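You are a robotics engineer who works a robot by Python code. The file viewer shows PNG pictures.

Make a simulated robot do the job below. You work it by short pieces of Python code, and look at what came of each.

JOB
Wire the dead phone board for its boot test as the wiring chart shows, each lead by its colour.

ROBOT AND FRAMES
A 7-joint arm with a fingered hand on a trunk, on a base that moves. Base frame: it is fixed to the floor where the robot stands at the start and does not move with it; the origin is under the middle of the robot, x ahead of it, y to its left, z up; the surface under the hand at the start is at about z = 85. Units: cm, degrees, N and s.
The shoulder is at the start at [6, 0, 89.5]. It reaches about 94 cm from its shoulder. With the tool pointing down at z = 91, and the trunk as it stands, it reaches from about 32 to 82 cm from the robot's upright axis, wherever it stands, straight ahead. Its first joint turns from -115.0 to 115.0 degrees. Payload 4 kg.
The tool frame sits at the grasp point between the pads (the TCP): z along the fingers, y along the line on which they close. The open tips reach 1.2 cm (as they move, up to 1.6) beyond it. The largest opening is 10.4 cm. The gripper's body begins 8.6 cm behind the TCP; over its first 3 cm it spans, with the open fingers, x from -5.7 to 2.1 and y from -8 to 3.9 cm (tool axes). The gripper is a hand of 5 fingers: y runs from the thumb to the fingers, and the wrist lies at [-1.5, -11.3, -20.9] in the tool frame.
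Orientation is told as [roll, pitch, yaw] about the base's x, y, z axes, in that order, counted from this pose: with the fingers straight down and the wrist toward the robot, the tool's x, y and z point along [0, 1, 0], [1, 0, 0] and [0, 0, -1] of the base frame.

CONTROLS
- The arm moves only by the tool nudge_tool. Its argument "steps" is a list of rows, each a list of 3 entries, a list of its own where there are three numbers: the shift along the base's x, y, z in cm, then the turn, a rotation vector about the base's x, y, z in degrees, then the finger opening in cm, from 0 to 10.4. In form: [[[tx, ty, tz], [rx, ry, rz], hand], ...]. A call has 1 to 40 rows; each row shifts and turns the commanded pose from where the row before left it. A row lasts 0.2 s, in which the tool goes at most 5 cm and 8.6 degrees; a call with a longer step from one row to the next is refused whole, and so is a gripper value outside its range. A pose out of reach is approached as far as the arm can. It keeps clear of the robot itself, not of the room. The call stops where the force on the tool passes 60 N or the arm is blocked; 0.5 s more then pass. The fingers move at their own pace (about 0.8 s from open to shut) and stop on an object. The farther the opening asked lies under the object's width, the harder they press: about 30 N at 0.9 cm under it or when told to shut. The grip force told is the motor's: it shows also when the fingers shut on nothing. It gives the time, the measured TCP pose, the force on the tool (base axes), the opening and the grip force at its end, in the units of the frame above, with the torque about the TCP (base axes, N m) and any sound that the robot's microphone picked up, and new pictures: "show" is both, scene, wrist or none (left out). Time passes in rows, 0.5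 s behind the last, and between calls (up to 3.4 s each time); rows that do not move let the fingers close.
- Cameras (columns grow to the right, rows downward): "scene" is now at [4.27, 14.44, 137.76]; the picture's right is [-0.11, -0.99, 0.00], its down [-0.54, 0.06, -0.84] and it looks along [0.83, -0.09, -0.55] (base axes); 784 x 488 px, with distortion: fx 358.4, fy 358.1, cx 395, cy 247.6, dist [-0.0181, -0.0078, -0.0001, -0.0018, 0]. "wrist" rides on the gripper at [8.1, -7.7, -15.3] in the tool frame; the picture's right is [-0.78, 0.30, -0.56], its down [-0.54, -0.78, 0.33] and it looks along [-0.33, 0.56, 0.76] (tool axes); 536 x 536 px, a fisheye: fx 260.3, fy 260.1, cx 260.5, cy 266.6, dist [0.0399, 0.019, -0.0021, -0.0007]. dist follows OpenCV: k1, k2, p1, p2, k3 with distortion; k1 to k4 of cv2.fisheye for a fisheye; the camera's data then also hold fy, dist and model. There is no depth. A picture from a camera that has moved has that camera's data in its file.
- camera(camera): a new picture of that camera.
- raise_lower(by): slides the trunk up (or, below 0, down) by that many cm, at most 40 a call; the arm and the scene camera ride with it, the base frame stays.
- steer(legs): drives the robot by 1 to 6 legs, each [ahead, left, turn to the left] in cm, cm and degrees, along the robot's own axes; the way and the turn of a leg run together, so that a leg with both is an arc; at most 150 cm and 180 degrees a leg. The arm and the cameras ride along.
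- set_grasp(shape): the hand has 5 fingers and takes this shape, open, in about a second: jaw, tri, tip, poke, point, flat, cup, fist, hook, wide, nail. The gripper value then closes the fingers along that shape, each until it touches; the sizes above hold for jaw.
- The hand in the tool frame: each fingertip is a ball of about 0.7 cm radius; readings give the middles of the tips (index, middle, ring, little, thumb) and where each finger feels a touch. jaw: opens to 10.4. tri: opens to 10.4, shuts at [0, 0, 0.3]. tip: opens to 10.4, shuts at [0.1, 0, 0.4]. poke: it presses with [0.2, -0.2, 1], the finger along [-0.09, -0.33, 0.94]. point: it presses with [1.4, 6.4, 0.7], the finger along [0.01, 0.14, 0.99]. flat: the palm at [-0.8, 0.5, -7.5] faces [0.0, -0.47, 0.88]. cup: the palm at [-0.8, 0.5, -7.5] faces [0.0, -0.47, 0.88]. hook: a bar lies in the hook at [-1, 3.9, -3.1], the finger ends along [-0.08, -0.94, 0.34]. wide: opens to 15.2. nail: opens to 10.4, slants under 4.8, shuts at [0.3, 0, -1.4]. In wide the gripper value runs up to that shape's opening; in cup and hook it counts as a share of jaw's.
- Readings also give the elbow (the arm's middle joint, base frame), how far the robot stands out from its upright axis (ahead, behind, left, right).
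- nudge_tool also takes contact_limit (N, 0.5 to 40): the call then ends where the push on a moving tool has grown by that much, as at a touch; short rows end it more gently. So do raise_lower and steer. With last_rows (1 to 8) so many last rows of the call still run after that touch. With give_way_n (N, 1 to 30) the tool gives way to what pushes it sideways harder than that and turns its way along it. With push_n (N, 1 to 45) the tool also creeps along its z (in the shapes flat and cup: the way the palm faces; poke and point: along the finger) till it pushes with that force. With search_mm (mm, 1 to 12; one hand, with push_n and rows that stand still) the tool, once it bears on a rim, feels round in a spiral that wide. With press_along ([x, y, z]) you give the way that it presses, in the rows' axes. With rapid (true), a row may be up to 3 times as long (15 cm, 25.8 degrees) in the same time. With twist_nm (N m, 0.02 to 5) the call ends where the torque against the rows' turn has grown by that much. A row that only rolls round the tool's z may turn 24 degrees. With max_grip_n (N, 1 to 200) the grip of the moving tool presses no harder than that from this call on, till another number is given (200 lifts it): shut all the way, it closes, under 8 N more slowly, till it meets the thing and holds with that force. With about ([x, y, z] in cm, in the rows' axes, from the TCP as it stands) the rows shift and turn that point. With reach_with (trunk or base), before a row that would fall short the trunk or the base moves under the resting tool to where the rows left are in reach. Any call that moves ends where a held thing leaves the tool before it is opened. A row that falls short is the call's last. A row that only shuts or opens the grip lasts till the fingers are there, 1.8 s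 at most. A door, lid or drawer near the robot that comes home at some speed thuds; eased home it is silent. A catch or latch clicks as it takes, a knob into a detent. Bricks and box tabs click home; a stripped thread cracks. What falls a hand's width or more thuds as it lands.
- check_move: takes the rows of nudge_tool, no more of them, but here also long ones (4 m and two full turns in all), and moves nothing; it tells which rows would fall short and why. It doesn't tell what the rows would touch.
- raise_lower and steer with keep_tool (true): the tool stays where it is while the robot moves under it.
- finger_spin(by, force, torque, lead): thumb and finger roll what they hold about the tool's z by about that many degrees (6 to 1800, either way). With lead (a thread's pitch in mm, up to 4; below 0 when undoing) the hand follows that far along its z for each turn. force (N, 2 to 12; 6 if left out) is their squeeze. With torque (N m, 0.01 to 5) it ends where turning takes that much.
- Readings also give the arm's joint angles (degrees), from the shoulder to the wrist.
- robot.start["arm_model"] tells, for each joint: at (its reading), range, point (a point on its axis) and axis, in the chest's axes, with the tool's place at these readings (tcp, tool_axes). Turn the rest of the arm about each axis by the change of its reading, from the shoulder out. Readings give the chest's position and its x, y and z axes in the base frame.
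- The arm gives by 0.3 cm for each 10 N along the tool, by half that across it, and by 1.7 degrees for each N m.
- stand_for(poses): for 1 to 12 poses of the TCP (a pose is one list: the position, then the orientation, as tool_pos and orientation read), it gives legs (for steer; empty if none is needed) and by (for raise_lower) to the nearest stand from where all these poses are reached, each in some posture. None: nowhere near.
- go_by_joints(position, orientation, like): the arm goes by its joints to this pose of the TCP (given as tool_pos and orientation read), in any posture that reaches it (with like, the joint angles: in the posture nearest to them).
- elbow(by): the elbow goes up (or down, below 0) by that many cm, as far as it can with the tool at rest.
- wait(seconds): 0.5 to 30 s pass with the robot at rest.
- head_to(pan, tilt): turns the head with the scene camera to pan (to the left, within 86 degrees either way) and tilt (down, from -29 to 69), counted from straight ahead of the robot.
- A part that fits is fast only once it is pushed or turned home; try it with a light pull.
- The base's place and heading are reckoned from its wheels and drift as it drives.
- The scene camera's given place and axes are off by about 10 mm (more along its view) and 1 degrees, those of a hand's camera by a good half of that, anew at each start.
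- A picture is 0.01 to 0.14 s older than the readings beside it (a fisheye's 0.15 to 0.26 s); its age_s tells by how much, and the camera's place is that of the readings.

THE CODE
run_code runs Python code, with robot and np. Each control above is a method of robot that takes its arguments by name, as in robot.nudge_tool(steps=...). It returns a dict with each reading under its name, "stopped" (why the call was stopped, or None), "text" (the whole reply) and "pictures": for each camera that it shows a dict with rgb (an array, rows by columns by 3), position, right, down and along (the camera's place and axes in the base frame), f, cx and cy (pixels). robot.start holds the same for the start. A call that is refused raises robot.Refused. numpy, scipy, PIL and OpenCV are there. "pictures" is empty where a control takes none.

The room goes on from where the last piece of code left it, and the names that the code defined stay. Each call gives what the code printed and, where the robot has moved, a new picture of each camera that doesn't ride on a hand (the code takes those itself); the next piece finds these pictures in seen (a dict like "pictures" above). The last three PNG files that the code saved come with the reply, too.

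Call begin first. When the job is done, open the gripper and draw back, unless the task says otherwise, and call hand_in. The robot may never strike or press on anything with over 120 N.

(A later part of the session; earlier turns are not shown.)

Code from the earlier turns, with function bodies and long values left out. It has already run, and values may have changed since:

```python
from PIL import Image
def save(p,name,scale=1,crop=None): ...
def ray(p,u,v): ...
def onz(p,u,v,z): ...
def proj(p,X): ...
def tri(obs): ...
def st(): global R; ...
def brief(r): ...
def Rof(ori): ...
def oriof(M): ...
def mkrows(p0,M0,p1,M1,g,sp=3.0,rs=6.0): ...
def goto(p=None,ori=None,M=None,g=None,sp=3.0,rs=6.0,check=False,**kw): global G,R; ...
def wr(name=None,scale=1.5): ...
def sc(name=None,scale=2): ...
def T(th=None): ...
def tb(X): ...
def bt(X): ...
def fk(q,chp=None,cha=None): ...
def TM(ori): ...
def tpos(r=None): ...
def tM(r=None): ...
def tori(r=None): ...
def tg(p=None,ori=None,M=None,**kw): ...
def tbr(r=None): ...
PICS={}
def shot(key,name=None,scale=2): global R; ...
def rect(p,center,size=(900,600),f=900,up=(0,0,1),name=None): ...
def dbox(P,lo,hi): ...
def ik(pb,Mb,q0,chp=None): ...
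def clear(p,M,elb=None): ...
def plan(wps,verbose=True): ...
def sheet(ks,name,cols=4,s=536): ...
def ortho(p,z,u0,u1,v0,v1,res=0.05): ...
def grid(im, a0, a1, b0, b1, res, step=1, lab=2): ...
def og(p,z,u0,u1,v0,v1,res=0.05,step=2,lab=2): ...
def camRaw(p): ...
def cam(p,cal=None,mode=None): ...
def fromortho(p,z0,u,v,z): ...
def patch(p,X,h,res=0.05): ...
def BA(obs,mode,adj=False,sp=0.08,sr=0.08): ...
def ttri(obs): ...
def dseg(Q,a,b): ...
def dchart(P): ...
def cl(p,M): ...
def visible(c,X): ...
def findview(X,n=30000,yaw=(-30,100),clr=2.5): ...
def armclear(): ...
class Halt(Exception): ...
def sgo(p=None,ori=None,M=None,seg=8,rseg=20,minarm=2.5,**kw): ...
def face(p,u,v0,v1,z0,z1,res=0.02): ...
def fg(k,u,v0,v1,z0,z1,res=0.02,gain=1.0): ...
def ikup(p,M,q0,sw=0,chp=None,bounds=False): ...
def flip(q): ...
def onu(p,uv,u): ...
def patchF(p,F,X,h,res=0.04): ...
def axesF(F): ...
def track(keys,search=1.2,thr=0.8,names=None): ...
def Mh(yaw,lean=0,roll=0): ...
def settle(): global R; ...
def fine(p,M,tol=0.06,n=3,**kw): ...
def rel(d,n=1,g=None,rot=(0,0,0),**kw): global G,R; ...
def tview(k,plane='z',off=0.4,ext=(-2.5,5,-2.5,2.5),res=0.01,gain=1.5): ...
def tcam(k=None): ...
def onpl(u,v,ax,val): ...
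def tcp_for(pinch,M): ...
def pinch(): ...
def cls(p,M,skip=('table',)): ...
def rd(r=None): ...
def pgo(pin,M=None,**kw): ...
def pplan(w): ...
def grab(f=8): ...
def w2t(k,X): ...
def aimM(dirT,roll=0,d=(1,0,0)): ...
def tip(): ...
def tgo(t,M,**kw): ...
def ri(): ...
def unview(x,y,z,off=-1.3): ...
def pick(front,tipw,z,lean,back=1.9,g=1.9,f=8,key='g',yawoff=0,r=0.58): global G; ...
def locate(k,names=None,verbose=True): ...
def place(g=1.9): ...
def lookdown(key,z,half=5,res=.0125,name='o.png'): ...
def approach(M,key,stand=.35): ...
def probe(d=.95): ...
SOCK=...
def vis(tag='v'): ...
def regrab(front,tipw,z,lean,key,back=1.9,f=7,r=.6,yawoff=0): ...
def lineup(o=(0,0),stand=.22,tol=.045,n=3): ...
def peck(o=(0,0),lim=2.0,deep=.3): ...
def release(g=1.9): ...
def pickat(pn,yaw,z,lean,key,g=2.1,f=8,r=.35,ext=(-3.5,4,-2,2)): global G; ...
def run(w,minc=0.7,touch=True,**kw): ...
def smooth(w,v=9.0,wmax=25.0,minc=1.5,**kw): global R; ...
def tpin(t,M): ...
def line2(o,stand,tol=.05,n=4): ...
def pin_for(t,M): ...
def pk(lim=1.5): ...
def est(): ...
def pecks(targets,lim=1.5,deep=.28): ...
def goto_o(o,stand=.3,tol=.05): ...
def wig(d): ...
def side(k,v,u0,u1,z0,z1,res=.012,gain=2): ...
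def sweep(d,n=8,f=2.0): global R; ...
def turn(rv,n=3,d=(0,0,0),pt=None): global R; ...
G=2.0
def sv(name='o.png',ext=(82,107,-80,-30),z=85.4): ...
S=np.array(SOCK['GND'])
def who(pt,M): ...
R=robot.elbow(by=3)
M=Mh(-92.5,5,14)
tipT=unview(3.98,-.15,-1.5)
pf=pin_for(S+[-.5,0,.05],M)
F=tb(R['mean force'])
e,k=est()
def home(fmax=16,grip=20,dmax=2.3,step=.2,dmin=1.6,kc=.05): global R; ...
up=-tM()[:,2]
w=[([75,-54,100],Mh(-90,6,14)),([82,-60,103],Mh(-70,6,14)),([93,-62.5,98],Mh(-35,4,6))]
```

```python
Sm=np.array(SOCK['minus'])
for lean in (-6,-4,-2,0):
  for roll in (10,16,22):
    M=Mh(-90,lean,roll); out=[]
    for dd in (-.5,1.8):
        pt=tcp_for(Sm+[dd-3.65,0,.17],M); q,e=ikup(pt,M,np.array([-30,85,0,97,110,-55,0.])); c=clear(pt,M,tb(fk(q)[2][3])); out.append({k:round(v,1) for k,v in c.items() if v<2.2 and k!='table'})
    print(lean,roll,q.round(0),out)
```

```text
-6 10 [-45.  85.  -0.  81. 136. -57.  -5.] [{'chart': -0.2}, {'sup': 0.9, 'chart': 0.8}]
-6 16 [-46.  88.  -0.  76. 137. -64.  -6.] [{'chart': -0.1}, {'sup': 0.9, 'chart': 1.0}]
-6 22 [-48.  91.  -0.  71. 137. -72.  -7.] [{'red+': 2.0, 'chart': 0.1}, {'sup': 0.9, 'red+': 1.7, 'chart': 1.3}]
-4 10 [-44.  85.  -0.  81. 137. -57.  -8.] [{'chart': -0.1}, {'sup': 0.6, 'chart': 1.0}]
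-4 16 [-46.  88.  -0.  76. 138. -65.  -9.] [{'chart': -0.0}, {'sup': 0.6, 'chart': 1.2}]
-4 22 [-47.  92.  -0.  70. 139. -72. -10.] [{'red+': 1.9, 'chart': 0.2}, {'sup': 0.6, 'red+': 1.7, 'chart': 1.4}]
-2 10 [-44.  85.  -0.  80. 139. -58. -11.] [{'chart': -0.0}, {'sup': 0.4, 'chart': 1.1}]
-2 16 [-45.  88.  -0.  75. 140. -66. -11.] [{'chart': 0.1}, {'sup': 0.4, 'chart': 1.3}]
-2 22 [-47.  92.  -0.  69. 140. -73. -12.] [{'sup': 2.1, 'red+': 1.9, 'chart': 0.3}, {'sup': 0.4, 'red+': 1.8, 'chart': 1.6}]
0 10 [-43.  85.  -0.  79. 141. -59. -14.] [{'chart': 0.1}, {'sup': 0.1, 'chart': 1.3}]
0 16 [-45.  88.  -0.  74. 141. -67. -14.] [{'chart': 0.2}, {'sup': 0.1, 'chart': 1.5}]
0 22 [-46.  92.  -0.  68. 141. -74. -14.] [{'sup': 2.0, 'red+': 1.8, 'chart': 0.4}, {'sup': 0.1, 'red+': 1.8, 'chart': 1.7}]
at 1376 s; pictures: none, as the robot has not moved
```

```python
for yaw,lean,roll in ((-90,-3,20),(-90,-3,28),(-96,-3,20),(-100,-3,20),(-84,-3,20)):
    M=Mh(yaw,lean,roll); d=M[:,0]
    for dd in (-.3,):
        pt=tcp_for(Sm+[dd,0,.17]-3.65*np.array([d[0],d[1],0]),M); o,_=who(pt,M); print(yaw,lean,roll,[(a,float(b),c) for a,b,c in o])
Image.fromarray(og(cam(PICS['f0']),85.6,60,78,-32,-10,0.025,1,1)).save('o.png')
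```

```text
-90 -3 20 [([-2.7, 2.3, -3.7], 0.3, [68.2, -23.7, 92.1]), ([-4.3, 1.7, -4.6], 0.6, [66.5, -22.8, 92.6]), ([-4.6, 2.0, -8.3], 1.2, [66.1, -21.9, 96.2])]
-90 -3 28 [([-2.7, 2.3, -3.7], 0.6, [68.2, -23.3, 92.3]), ([-4.3, 1.7, -4.6], 1.0, [66.5, -22.4, 92.7]), ([-1.0, 2.6, -3.3], 1.9, [69.9, -23.7, 92.1])]
-96 -3 20 [([-2.7, 2.3, -3.7], 0.7, [68.1, -23.0, 92.1]), ([-4.3, 1.7, -4.6], 1.4, [66.5, -22.0, 92.6]), ([-1.0, 2.6, -3.3], 1.7, [69.7, -23.5, 91.9])]
-100 -3 20 [([-2.7, 2.3, -3.7], 1.0, [68.0, -22.5, 92.1]), ([-1.0, 2.6, -3.3], 1.7, [69.6, -23.2, 91.9]), ([-4.3, 1.7, -4.6], 2.0, [66.5, -21.4, 92.6])]
-84 -3 20 [([-4.3, 1.7, -4.6], -0.3, [66.7, -23.7, 92.6]), ([-4.6, 2.0, -8.3], 0.3, [66.1, -22.8, 96.2]), ([-2.7, 2.3, -3.7], 0.4, [68.4, -24.4, 92.1])]
at 1376 s; pictures: o.png
```

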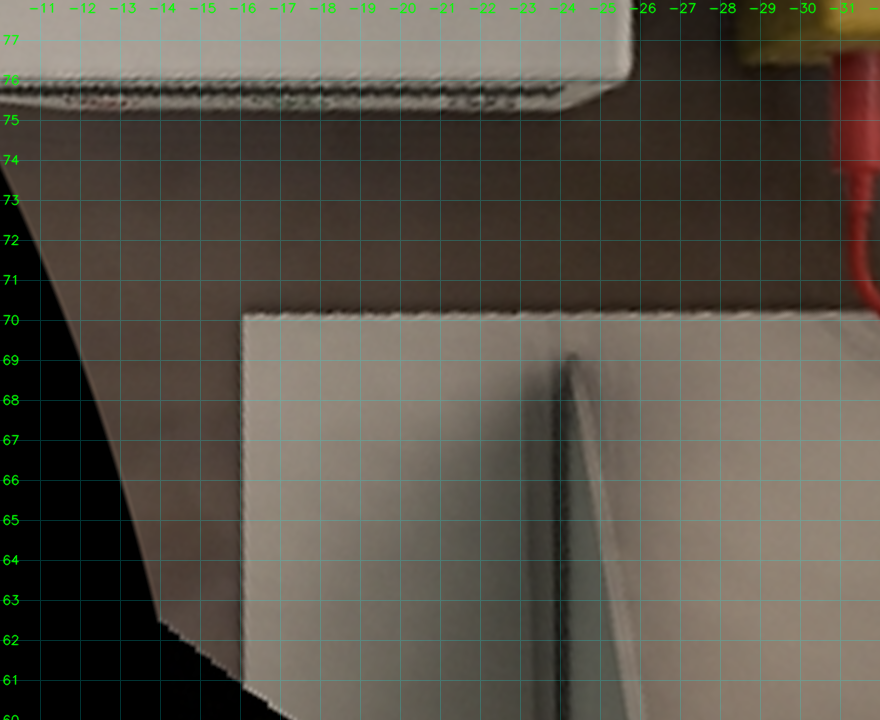

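```python
fr=np.array([96.3,-61.15]); d=np.array([.447,.894]); pn=fr-1.85*d
M=Mh(-27,-3,0); run([([*pn,90],M)],minc=1.0,touch=False)
lookdown('k11',85.6); Image.fromarray(np.clip(np.array(Image.open('o.png'))*1.5,0,255).astype(np.uint8)).save('o.png'); pplan([([*pn,85.8],M)])
```

```text
[ 95.45 -63.08  88.53] [  3.   0. -27.] clear (3.9, 'table') ikerr 0.0 q [ 35.  86.  15.  69.  27. -12. -40.]
   at [ 95.5  -62.53  89.91] q [35.1, 85.5, 15.3, 68.7, 27.8, -11.9, -40.8] arm (10.1, 'chart') gap 1.91
[ 95.45 -63.08  84.33] [  3.   0. -27.] clear (-0.3, 'table') ikerr 0.0 q [ 36.  92.  17.  62.  25. -12. -41.]
at 1379 s; pictures: scene, o.png
```

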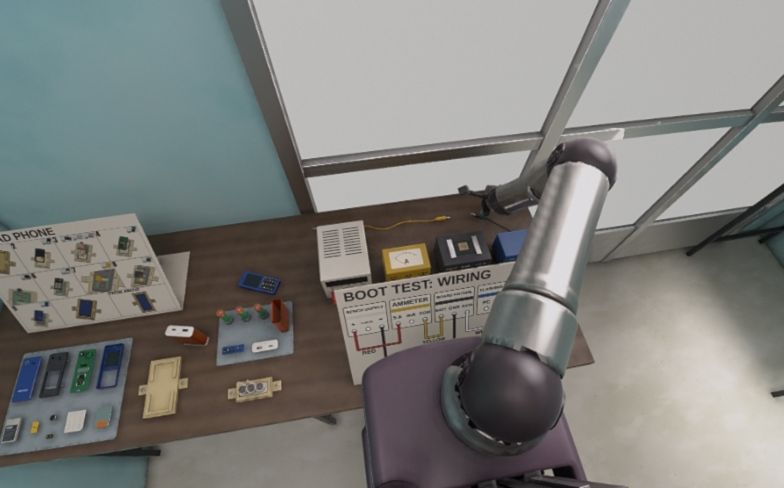

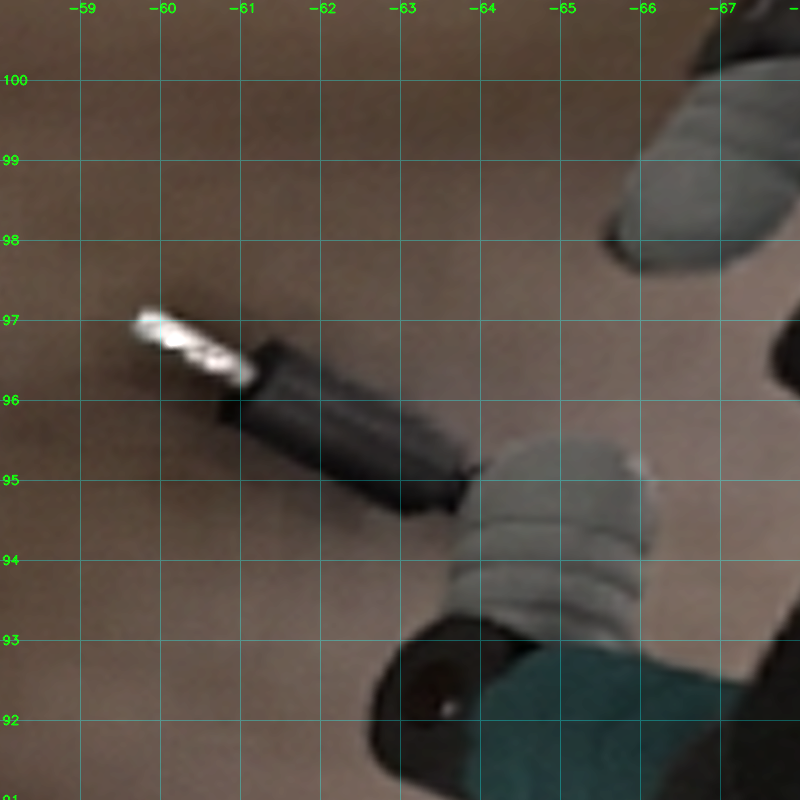

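```python
fr=np.array([96.27,-61.13]); pn=fr-1.85*d
pickat(pn,-27.5,85.0,-3,'k12',g=2.05,f=8,r=.6,ext=(-2.5,5,-2,2))
Image.fromarray(np.clip(np.array(Image.open('t.png'))*1.5,0,255).astype(np.uint8)).save('t.png')
```

```text
{'fix': 3.4}
  pinch [ 95.34 -62.97  86.67] F [0.13 0.34 0.11] gap 2.07 grip 0.0 tips [0.31, 1.8, -1.47] [0.31, -1.73, -1.52] touch None | None 
  pinch [ 95.47 -63.05  85.81] F [ 0.03 -0.63  2.1 ] gap 2.03 grip 0.1 tips [0.3, 1.6, -1.43] [0.31, -1.73, -1.52] touch [[0.46, 1.39, -0.56], None, None, None, None] | stopped in row 11: the force on the tool changed by as much as was asked; the commanded pose now lies on the row's line, as far along as the tool got 
  pinch [ 95.54 -63.12  85.85] F [ 0.51 -0.66  3.11] gap 0.81 grip 4.8 tips [0.41, 0.94, -1.36] [0.28, -1.21, -1.48] touch [[0.56, 0.69, -1.17], None, None, None, [0.22, -0.71, -1.32]] | None 
  pinch [ 95.56 -63.1   85.86] F [ 0.4  -0.65  4.08] gap 0.73 grip 7.8 tips [0.45, 0.92, -1.36] [0.34, -1.14, -1.66] touch [[0.4, 0.71, -1.16], None, None, None, [0.3, -0.64, -1.44]] | None 
  pinch [ 95.66 -62.95  87.3 ] F [-0.14 -0.15 -0.22] gap 0.64 grip 8.2 tips [0.45, 0.92, -1.36] [0.34, -1.14, -1.66] touch [[0.33, 0.51, -1.29], None, None, None, [0.3, -0.69, -1.42]] | None
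at 1391 s; pictures: scene, t.png
```

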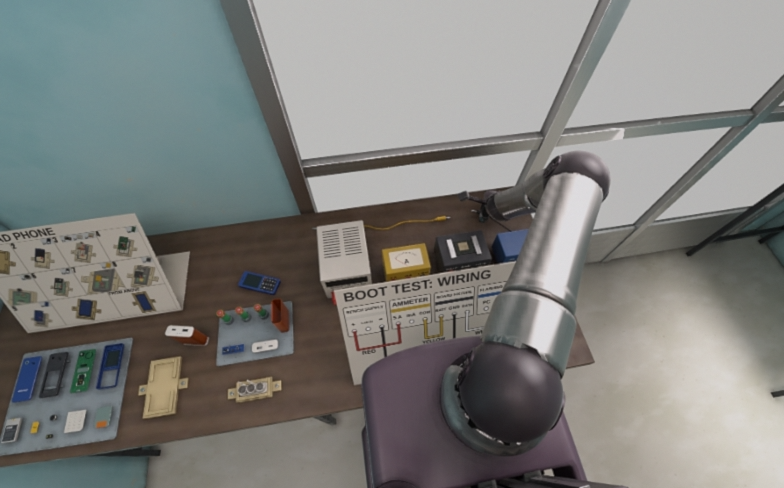

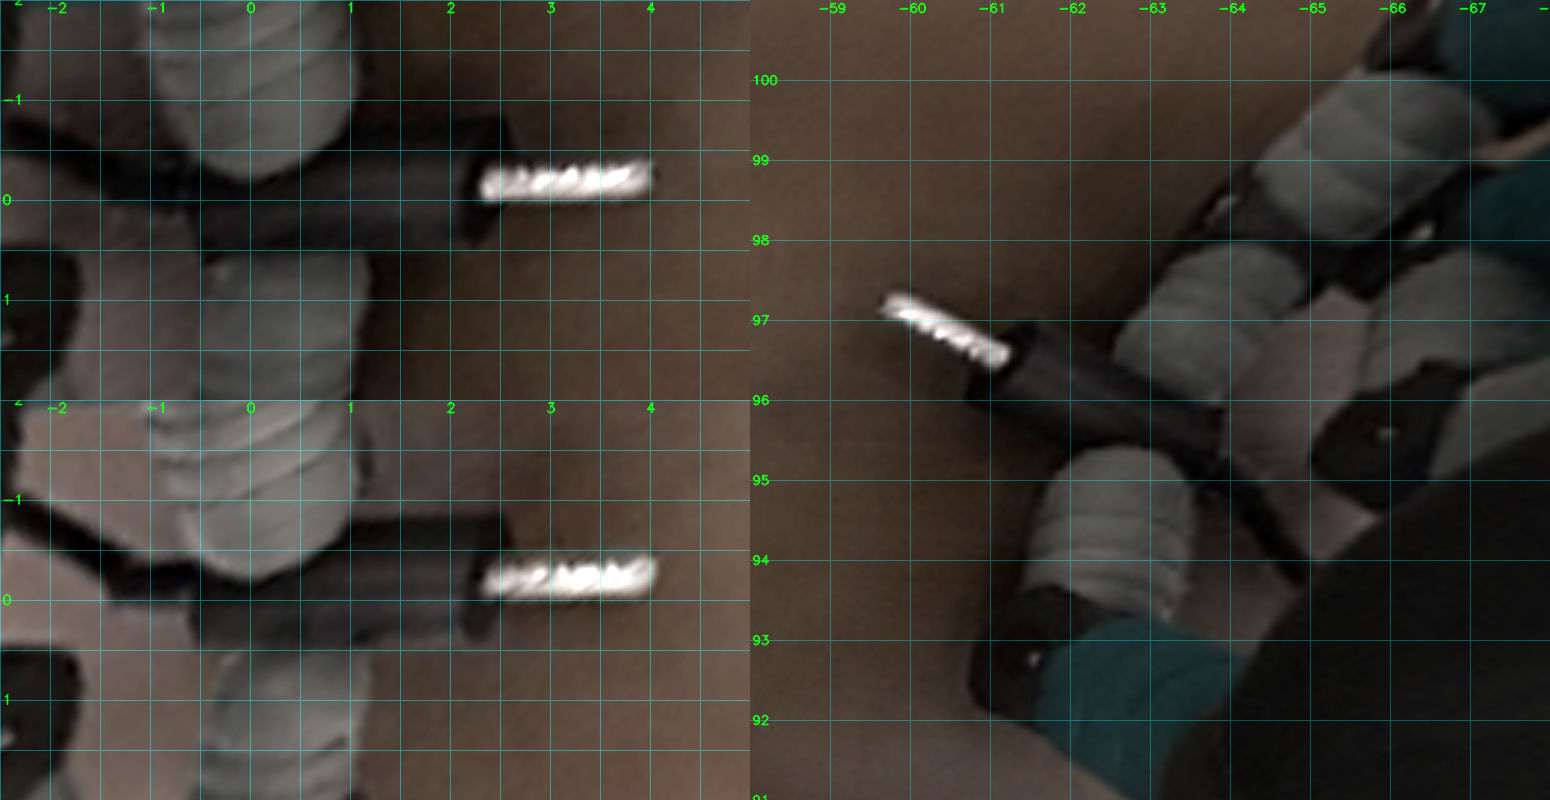

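```python
w=[([94,-66,96],Mh(-32,0,8)),([86,-75,108],Mh(-50,0,16)),([72,-78,116],Mh(-75,0,20)),([64,-74,123],Mh(-85,0,22))]
run(w,minc=1.5,touch=False,sp=1.6)
shot('k13'); save(PICS['k13'],'w.png',2); rd()
```

```text
[ 94.08 -66.44  94.58] [  0.  -8. -32.] clear (4.0, 'table') ikerr 0.0 q [ 40.  78.  19.  80.  23. -25. -38.]
[ 86.07 -75.59 106.63] [ -0. -16. -50.] clear (6.9, 'fl') ikerr 0.0 q [ 49.  60.  18.  98.  29. -35. -32.]
[ 71.83 -78.66 114.67] [ -0. -20. -75.] clear (11.7, 'chart') ikerr 0.0 q [ 54.  43.  15. 117.  47. -47. -27.]
[ 63.73 -74.66 121.69] [  0. -22. -85.] clear (15.1, 'chart') ikerr 0.0 q [ 54.  25.  16. 131.  60. -49. -28.]
   at [ 93.73 -66.15  95.92] q [41.7, 78.1, 20.0, 80.5, 22.9, -25.3, -39.2] arm (9.9, 'chart') gap 0.69
   at [ 86.09 -75.33 108.05] q [49.7, 60.0, 17.9, 97.4, 29.3, -35.1, -32.1] arm (13.2, 'chart') gap 0.73
   at [ 72.02 -77.81 115.92] q [54.0, 43.2, 15.9, 116.4, 47.8, -47.1, -28.1] arm (18.1, 'chart') gap 0.64
   at [ 64.2  -74.08 123.12] q [53.6, 25.7, 15.4, 130.8, 60.5, -49.3, -28.8] arm (25.0, 'chart') gap 0.64
  pinch [ 64.18 -74.08 123.17] F [-0.54 -0.1   0.26] gap 0.64 grip 8.1 tips [0.45, 0.92, -1.36] [0.23, -1.1, -1.46] touch [[0.38, 0.45, -1.41], None, None, None, [0.34, -0.68, -1.41]] | None
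at 1403 s; pictures: scene, w.png
```

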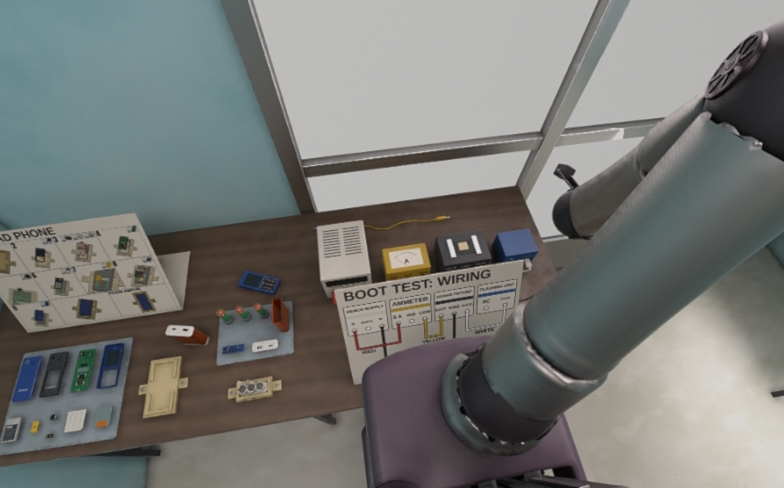

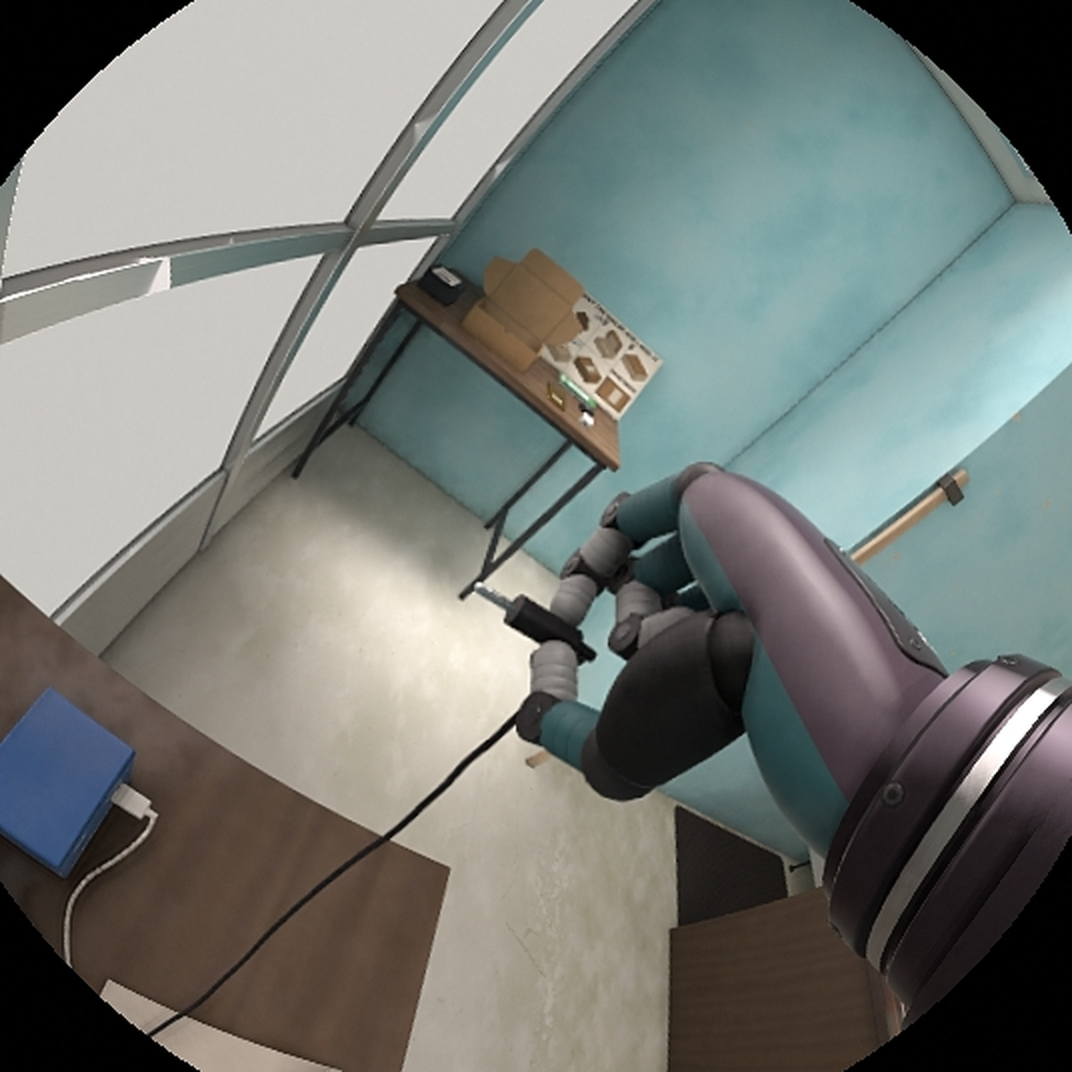

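```python
w=[([74,-64,125],Mh(-88,2,22)),([74.5,-44,124],Mh(-90,2,22)),([73,-26,116],Mh(-92,0,22))]
run(w,minc=1.5,touch=False,sp=1.6)
if abs(R['joint angles'][2])>10: R=robot.elbow(by=4); print(R['joint angles'])
shot('k14'); save(PICS['k14'],'w.png',2); rd()
Image.fromarray(np.vstack([tview(k_,off=-1.3,ext=(-2.5,5,-1.5,1.5),gain=g_) for k_,g_ in [('k12a',2),('k14',1.3)]])).save('t.png')
```

```text
[ 73.64 -64.64 123.7 ] [ -2. -22. -88.] clear (13.3, 'chart') ikerr 0.0 q [ 36.  29.  26. 120.  90. -68. -40.]
[ 74.12 -44.63 122.7 ] [ -2. -22. -90.] clear (13.5, 'chart') ikerr 0.0 q [ 12.  36.  37. 117. 111. -90. -26.]
[ 72.65 -26.62 114.69] [  0. -22. -92.] clear (6.9, 'chart') ikerr 0.0 q [ -14.   58.   38.  100.  121. -101.   -6.]
   at [ 74.07 -63.93 125.04] q [36.0, 29.2, 26.0, 120.4, 90.2, -67.3, -40.3] arm (26.3, 'chart') gap 0.64
   at [ 74.2  -44.03 123.98] q [12.6, 35.3, 37.5, 117.9, 111.0, -89.4, -25.8] arm (25.4, 'chart') gap 0.64
   at [ 73.01 -25.94 116.04] q [-12.9, 57.1, 39.0, 100.6, 120.6, -100.5, -5.9] arm (18.0, 'chart') gap 0.68
[-29.3, 50.2, 16.7, 100.5, 132.4, -88.4, -14.9]
  pinch [ 73.02 -25.93 116.05] F [-0.12 -0.19  0.22] gap 0.68 grip 7.7 tips [0.45, 0.92, -1.36] [0.31, -1.22, -1.49] touch [[0.39, 0.48, -1.39], None, None, None, [0.33, -0.68, -1.41]] | None
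at 1416 s; pictures: scene, w.png, t.png
```

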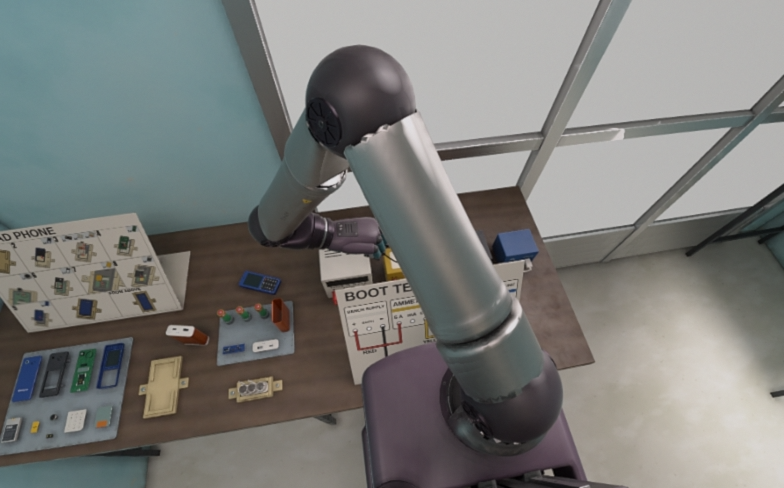

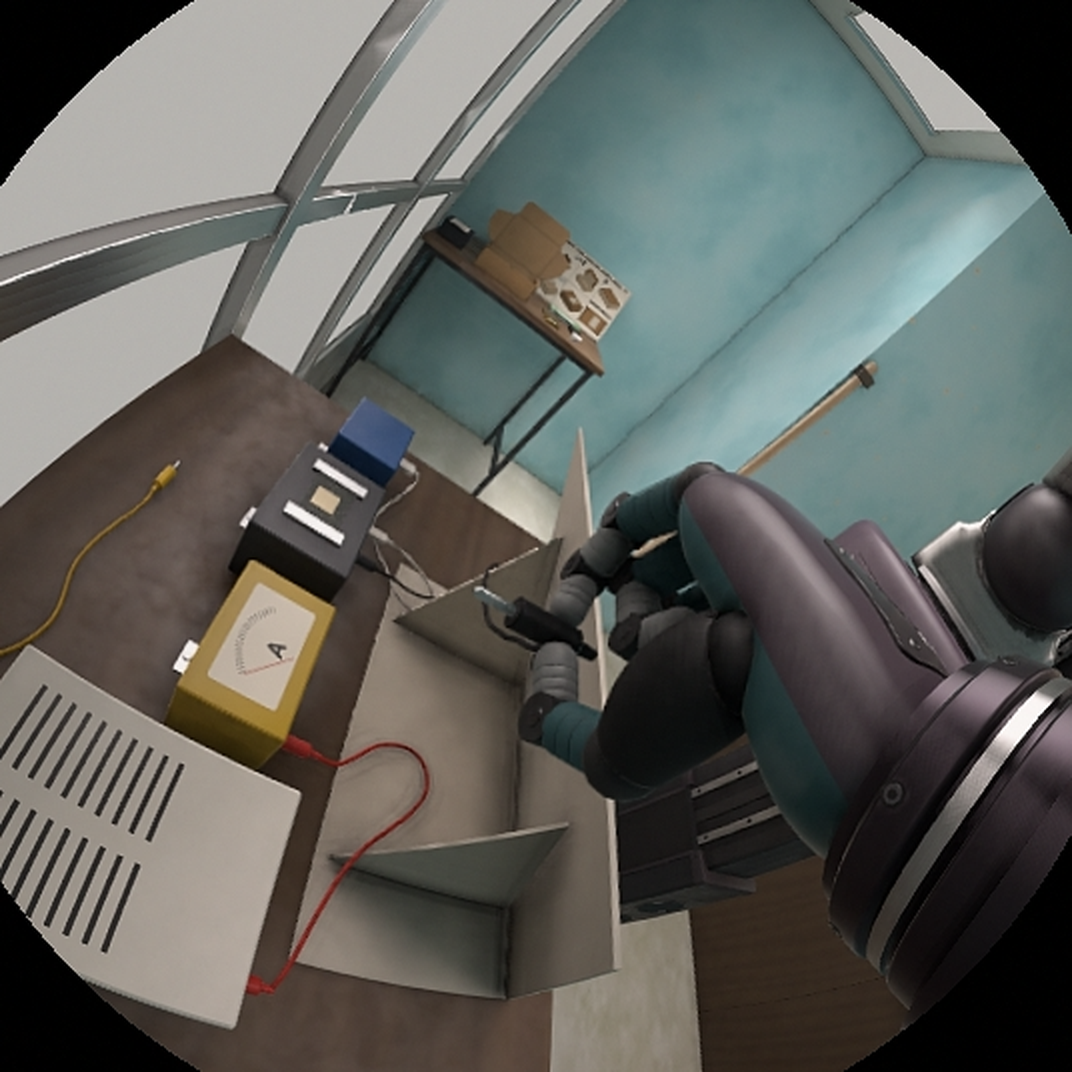

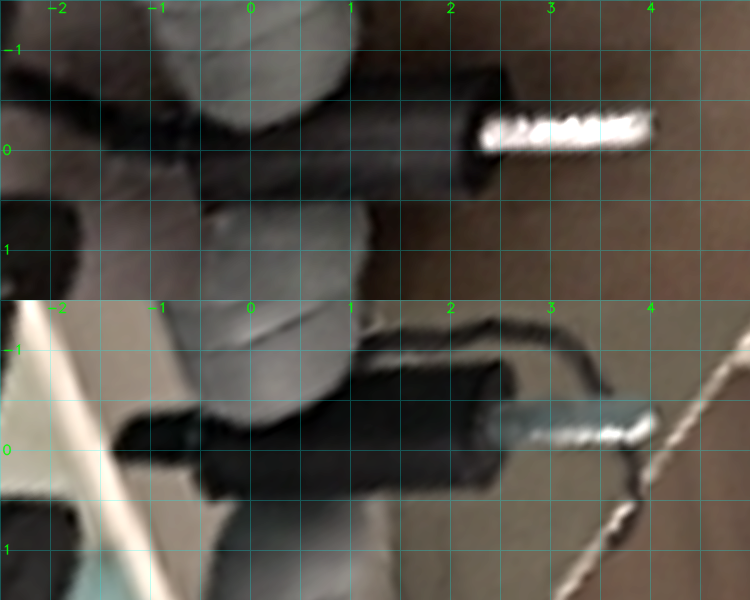

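```python
S=np.array(SOCK['minus']); tipT=unview(4.03,-.28,-1.0); print(tipT)
if abs(R['joint angles'][2])>10: R=robot.elbow(by=2); print(R['joint angles'])
M=Mh(-93,-3,22); pf=pin_for(S+[-.45,0,.05],M); print(pf)
w=[([pf[0]+.3,-21.5,108],Mh(-93,0,22)),([pf[0],-21,100],Mh(-93,-2,22)),([pf[0],pf[1]+.5,93],M),(pf,M)]
pplan(w)
run(w[:3],minc=0.8,minarm=1.5,sp=1.0)
shot('k15'); save(PICS['k15'],'w.png',2); locate('k15')
```

```text
[ 3.92 -0.12 -1.  ]
[-37.3, 48.9, 6.2, 100.6, 137.9, -84.0, -19.4]
[ 71.23 -21.82  89.41]
[ 71.17 -22.12 106.69] [  0. -22. -93.] clear (0.0, 'chart') ikerr 0.0 q [-42.  63.   7.  91. 140. -83. -13.]
[ 70.92 -21.62  98.68] [  2. -22. -93.] clear (-0.8, 'chart') ikerr 0.0 q [-44.  75.   6.  84. 139. -79.  -8.]
[ 70.94 -21.94  91.68] [  3. -22. -93.] clear (1.7, 'chart') ikerr 0.0 q [-45.  85.   5.  76. 138. -76.  -6.]
[ 70.94 -22.44  88.09] [  3. -22. -93.] clear (0.6, 'chart') ikerr 0.0 q [-45.  91.   5.  72. 137. -75.  -6.]
[ 71.17 -22.12 106.69] [  0. -22. -93.] clear (0.0, 'chart') ikerr 0.0 q [-42.  63.   7.  91. 140. -83. -13.]
[ 70.92 -21.62  98.68] [  2. -22. -93.] clear (-0.8, 'chart') ikerr 0.0 q [-44.  75.   6.  84. 139. -79.  -8.]
[ 70.94 -21.94  91.68] [  3. -22. -93.] clear (1.7, 'chart') ikerr 0.0 q [-45.  85.   5.  76. 138. -76.  -6.]
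Traceback (most recent call last):
  File "code169", line 6, in <module>
    run(w[:3],minc=0.8,minarm=1.5,sp=1.0)
    ~~~^^^^^^^^^^^^^^^^^^^^^^^^^^^^^^^^^^
  File "code83", line 4, in run
    if min(r[0] for r in res)<minc or max(r[1] for r in res)>.3: raise Halt('plan too tight')
                                                                 ^^^^^^^^^^^^^^^^^^^^^^^^^^^^
Halt: plan too tight
at 1417 s; pictures: scene
```

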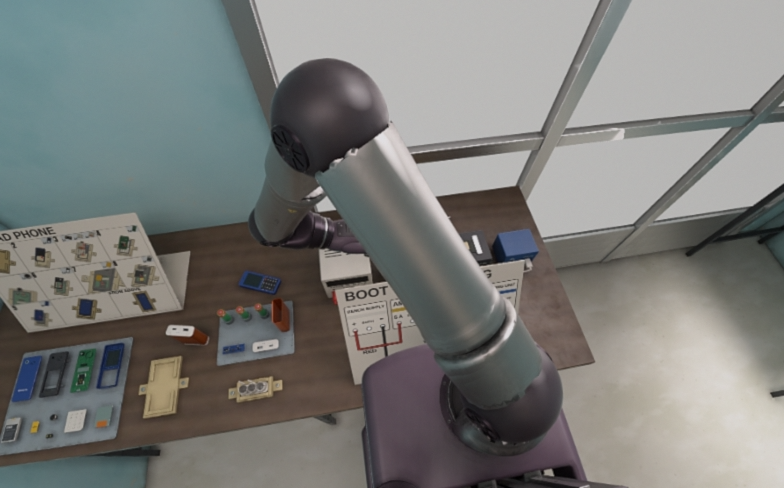

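```python
w=[([74.5,-22,109],Mh(-92,6,22)),([73,-21.3,101],Mh(-92,9,22)),([71.1,-21.2,99.2],Mh(-93,10,22)),([71.0,-21.2,95.5],Mh(-93,3,22)),([pf[0],pf[1]+.5,92.5],M)]
run(w,minc=0.8,minarm=1.5,sp=1.0,rs=3)
shot('k15'); save(PICS['k15'],'w.png',2); locate('k15')
```

```text
[ 74.   -22.6  107.73] [ -6. -22. -92.] clear (3.6, 'chart') ikerr 0.0 q [-38.  64.   7.  85. 141. -88. -23.]
[ 72.43 -21.89  99.76] [ -9. -22. -92.] clear (2.6, 'chart') ikerr 0.0 q [-38.  75.   8.  78. 142. -85. -21.]
[ 70.49 -21.78  97.97] [-10. -22. -93.] clear (1.9, 'chart') ikerr 0.0 q [-39.  78.   9.  78. 143. -84. -19.]
[ 70.56 -21.81  94.21] [ -3. -22. -93.] clear (2.5, 'chart') ikerr 0.0 q [-42.  82.   7.  77. 141. -79. -12.]
[ 70.94 -21.94  91.18] [  3. -22. -93.] clear (1.6, 'chart') ikerr 0.0 q [-45.  86.   5.  76. 138. -76.  -7.]
   at [ 74.69 -22.09 108.84] q [-37.1, 63.6, 8.0, 85.2, 140.1, -87.5, -22.2] arm (14.9, 'chart') gap 0.68
   at [ 73.   -21.13 101.09] q [-38.6, 75.0, 7.8, 78.3, 142.2, -85.3, -21.0] arm (10.7, 'chart') gap 0.67
   at [ 70.89 -21.12  99.36] q [-38.7, 76.7, 8.8, 79.4, 143.1, -83.6, -19.1] arm (9.3, 'chart') gap 0.67
   at [ 71.04 -21.4   95.21] q [-41.8, 82.1, 7.0, 77.4, 140.0, -79.2, -12.1] arm (6.9, 'chart') gap 0.67
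   at [ 71.24 -21.11  92.54] q [-45.1, 85.9, 4.6, 76.0, 138.1, -75.0, -6.4] arm (6.1, 'chart') gap 0.68
  loc k15 8 adj [-0.09 -0.1   0.04] [ 0.16 -0.06  0.2 ] res 0.07
at 1430 s; pictures: scene, w.png
```

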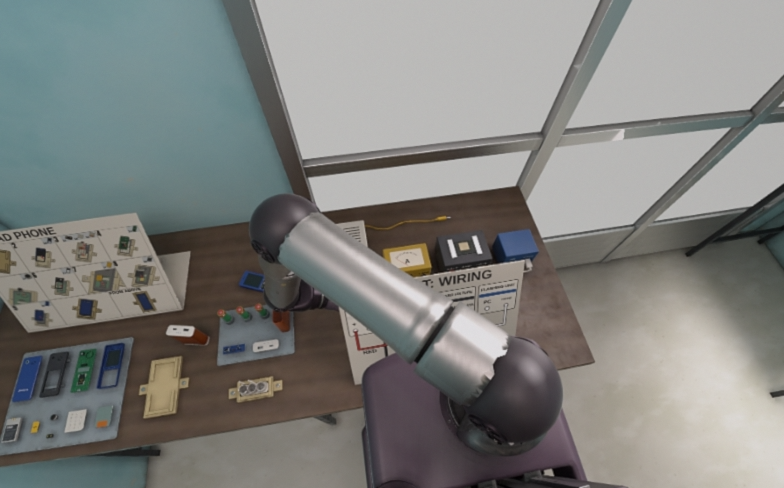

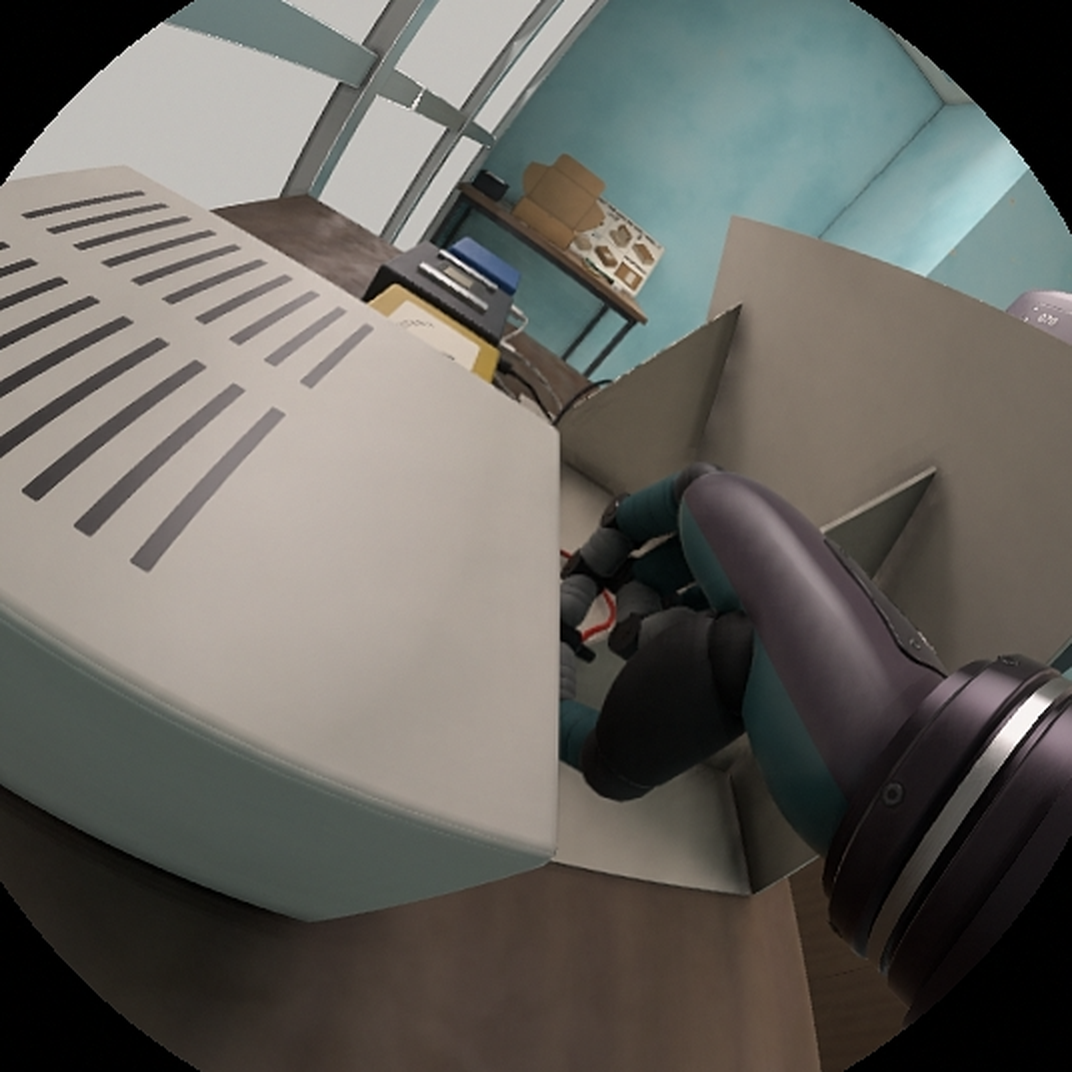

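```python
tg(tcp_for(pf,M),M=M,sp=.5,contact_limit=2); settle(); ri(); print(armclear())
goto_o((0,.08),stand=.33); locate(list(PICS)[-1]); ri()
rel([1.2,0,0],22,contact_limit=2); rel([0,0,0],3); F=tb(R['mean force']); e,k=est(); print(e,F,R['finger_gap'],R.get('touch')); save(PICS[k],'w.png',2)
```

```text
tip-S [-0.38 -0.13  0.06] F [0.3  0.63 0.44] gap 0.68 grip 8.0 touch [[0.39, 0.54, -1.39], None, None, None, [0.3, -0.75, -1.39]] | None []
(4.6, 'chart')
  at [-0.46 -0.03  0.09]
  loc v75 2 adj [-0.05  0.06 -0.07] [ 0.02 -0.01 -0.01] res 0.02
  tip-S [-0.38 -0.13  0.06] F [ 0.49 -0.19 -0.05] gap 0.68 grip 7.7 touch [[0.37, 0.43, -1.42], None, None, None, [0.3, -0.71, -1.38]] | None []
[ 0.37  0.05 -0.02] [-0.63  0.2  -0.04] 0.67 [[0.4, 0.52, -1.45], None, None, None, [0.31, -0.7, -1.46]]
at 1439 s; pictures: scene, w.png
```

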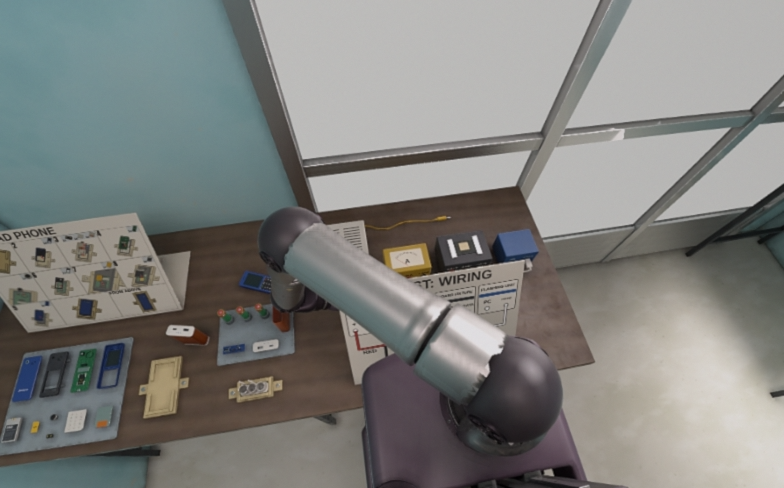

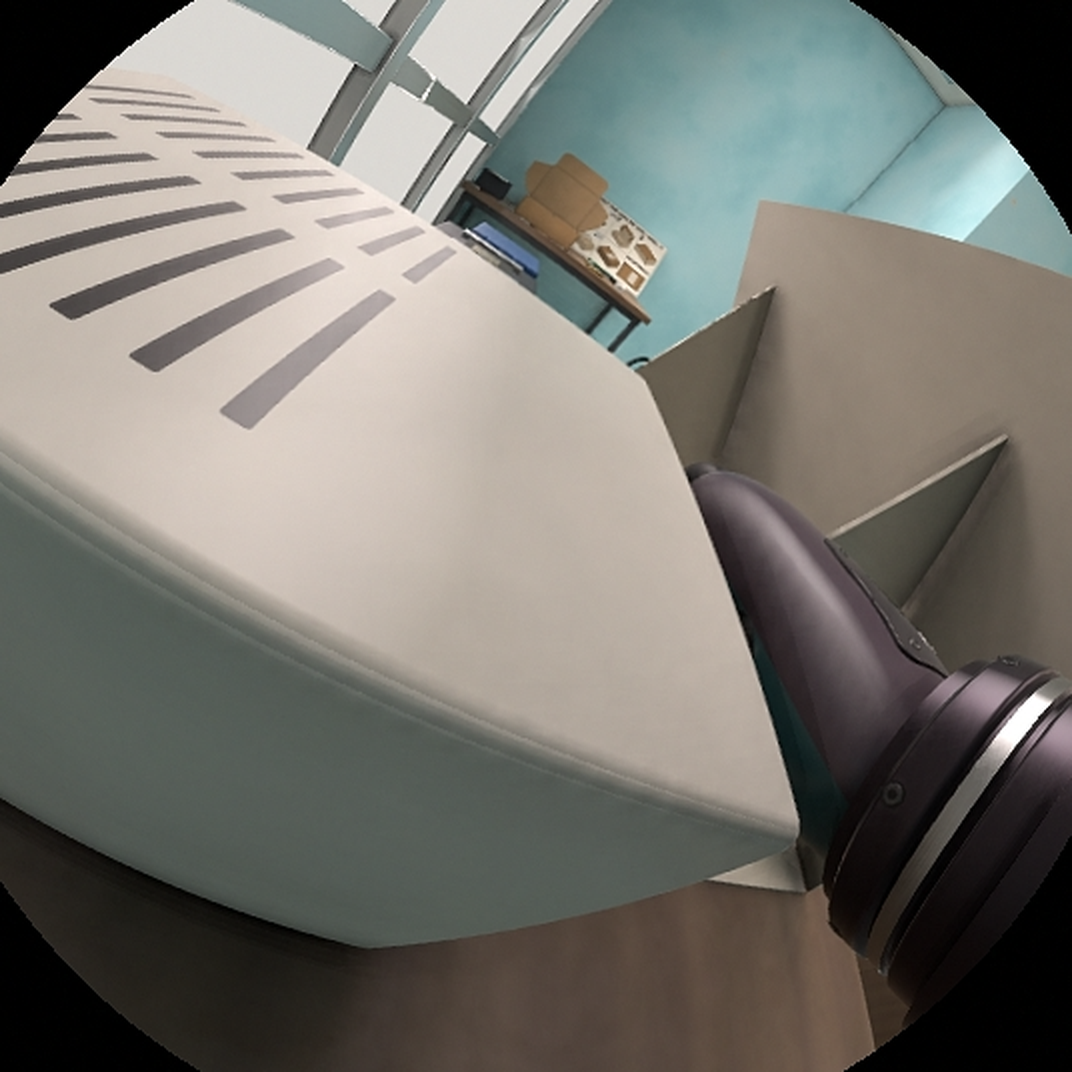

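```python
F=turn([0,0,2],d=[.2,0,0])
F=turn([0,0,0],d=[.2,0,0])
if F[0]>-6: home()
```

```text
rot [0, 0, 2] [  2.7 -22.5 -90.9] tip [ 0.55 -0.03 -0.  ] F [-2.89 -0.28  0.03] T [-0.01 -0.04  0.01] gap 0.67 []
  rot [0, 0, 0] [  2.8 -22.4 -91. ] tip [ 0.75  0.14 -0.02] F [-2.56 -0.51  0.24] T [-0.01 -0.04  0.03] gap 0.67 []
  d [ 1.09 -0.04 -0.01] F [-4.88  0.6   0.59] gap 0.58 None [[0.3, 0.48, -1.36], None, None, None, [0.17, -0.67, -1.47]]
  d [ 1.09 -0.04 -0.  ] F [-5.02  1.08  0.78] gap 0.58 None [[0.3, 0.53, -1.32], None, None, None, [0.18, -0.71, -1.43]]
  d [ 1.25 -0.11 -0.03] F [-7.38  0.1   1.84] gap 0.58 None [[0.3, 0.53, -1.26], None, None, None, [0.19, -0.6, -1.55]]
  d [ 1.23 -0.13  0.2 ] F [-9.16 -0.1   0.73] gap 0.58 None [[0.37, 0.48, -1.34], None, None, None, [0.17, -0.67, -1.52]]
  d [1.63 0.03 0.28] F [-10.31  -0.35   0.15] gap 0.58 None [[0.37, 0.45, -1.25], None, None, None, [0.21, -0.63, -1.45]]
  d [ 1.79 -0.02  0.14] F [-9.2   0.02  0.22] gap 0.57 snap [[0.44, 0.54, -1.32], None, None, None, [0.3, -0.71, -1.43]]
  d [ 1.81 -0.01  0.12] F [-13.63   0.82   0.68] gap 0.57 None [[0.27, 0.56, -1.26], None, None, None, [0.35, -0.73, -1.44]]
at 1450 s; pictures: scene
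```

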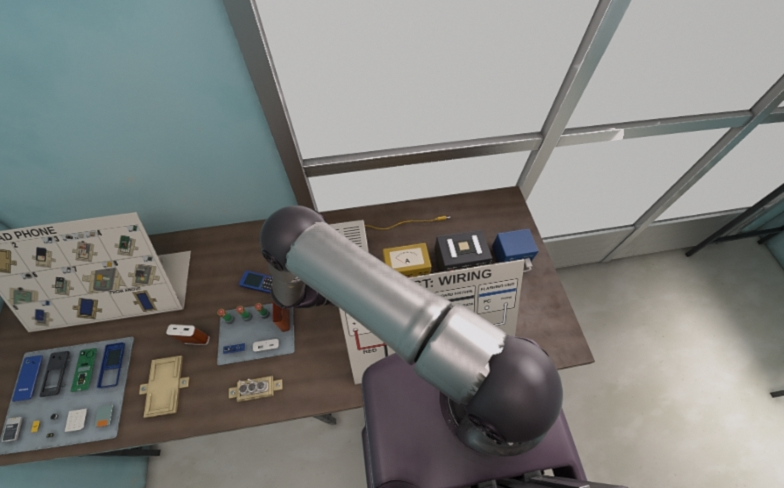

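```python
wig([.15,0,0])
release(g=1.9)
up=-tM()[:,2]; rel(up*2.5+[-.2,0,0],6,contact_limit=2.5); ri()
w=[([72.3,-21,95.5],Mh(-91,1,22)),([72.6,-21,99.5],Mh(-91,8,22)),([74.5,-22,109],Mh(-91,6,22)),([74,-26,116],Mh(-91,2,20))]
run(w,minc=0.6,minarm=1.5,sp=1.0,rs=3)
shot('k16'); save(PICS['k16'],'w.png',2)
```

```text
[0.15, 0, 0] tip-S [ 1.82 -0.01  0.11] F [-14.75   1.26   0.84] gap 0.57 [0.33, 0.56, -1.3]
  tip-S [ 1.79 -0.02  0.11] F [-9.17  1.42  0.76] gap 0.57 grip 20.3 touch [[0.21, 0.5, -1.29], None, None, None, [0.28, -0.61, -1.43]] | None []
  tip-S [ 1.72 -0.09  0.21] F [-5.27  2.7   0.5 ] gap 0.57 grip 19.7 touch [[0.35, 0.39, -1.27], None, None, None, [0.37, -0.72, -1.4]] | None []
  tip-S [ 1.69 -0.08  0.22] F [-2.89  2.26 -0.34] gap 0.57 grip 20.4 touch [[0.43, 0.4, -1.25], None, None, None, [0.48, -0.67, -1.38]] | None []
  tip-S [1.38 0.05 0.13] F [-0.87  2.49 -0.9 ] gap 0.55 grip 20.2 touch [[0.42, 0.4, -1.38], None, None, None, [0.44, -0.69, -1.42]] | None []
  tip-S [ 1.47 -0.15  0.03] F [-0.12  0.99  0.13] gap 1.96 grip 0.1 touch None | None []
  tip-S [ 1.03 -0.15  0.24] F [-0.04  0.22  0.5 ] gap 1.95 grip 0.1 touch None | None []
  tip-S [0.88 0.89 2.69] F [0.36 0.52 0.2 ] gap 1.95 grip 0.0 touch None | None []
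[ 71.93 -21.63  94.2 ] [ -1. -22. -91.] clear (1.4, 'sup') ikerr 0.0 q [-43.  82.   6.  77. 138. -78. -12.]
[ 72.06 -21.6   98.25] [ -8. -22. -91.] clear (1.9, 'sup') ikerr 0.0 q [-39.  77.   8.  78. 141. -84. -19.]
[ 74.01 -22.61 107.73] [ -6. -22. -91.] clear (2.1, 'chart') ikerr 0.0 q [-38.  63.   8.  86. 140. -87. -23.]
[ 73.61 -26.58 114.68] [ -2. -20. -91.] clear (5.2, 'chart') ikerr 0.0 q [-35.  49.   7.  99. 138. -84. -23.]
   at [ 72.39 -20.96  95.32] q [-43.2, 82.4, 5.5, 76.9, 138.2, -77.5, -11.6] arm (7.3, 'chart') gap 1.95
   at [ 72.47 -20.97  99.52] q [-40.2, 76.5, 7.0, 78.8, 141.4, -82.4, -19.7] arm (9.7, 'chart') gap 1.95
   at [ 74.59 -22.03 109.11] q [-37.4, 63.3, 7.8, 85.6, 140.2, -87.4, -22.9] arm (15.1, 'chart') gap 1.95
   at [ 73.76 -26.1  115.83] q [-35.6, 49.1, 6.6, 99.4, 137.8, -83.2, -22.0] arm (18.9, 'chart') gap 1.95
at 1472 s; pictures: scene, w.png
```

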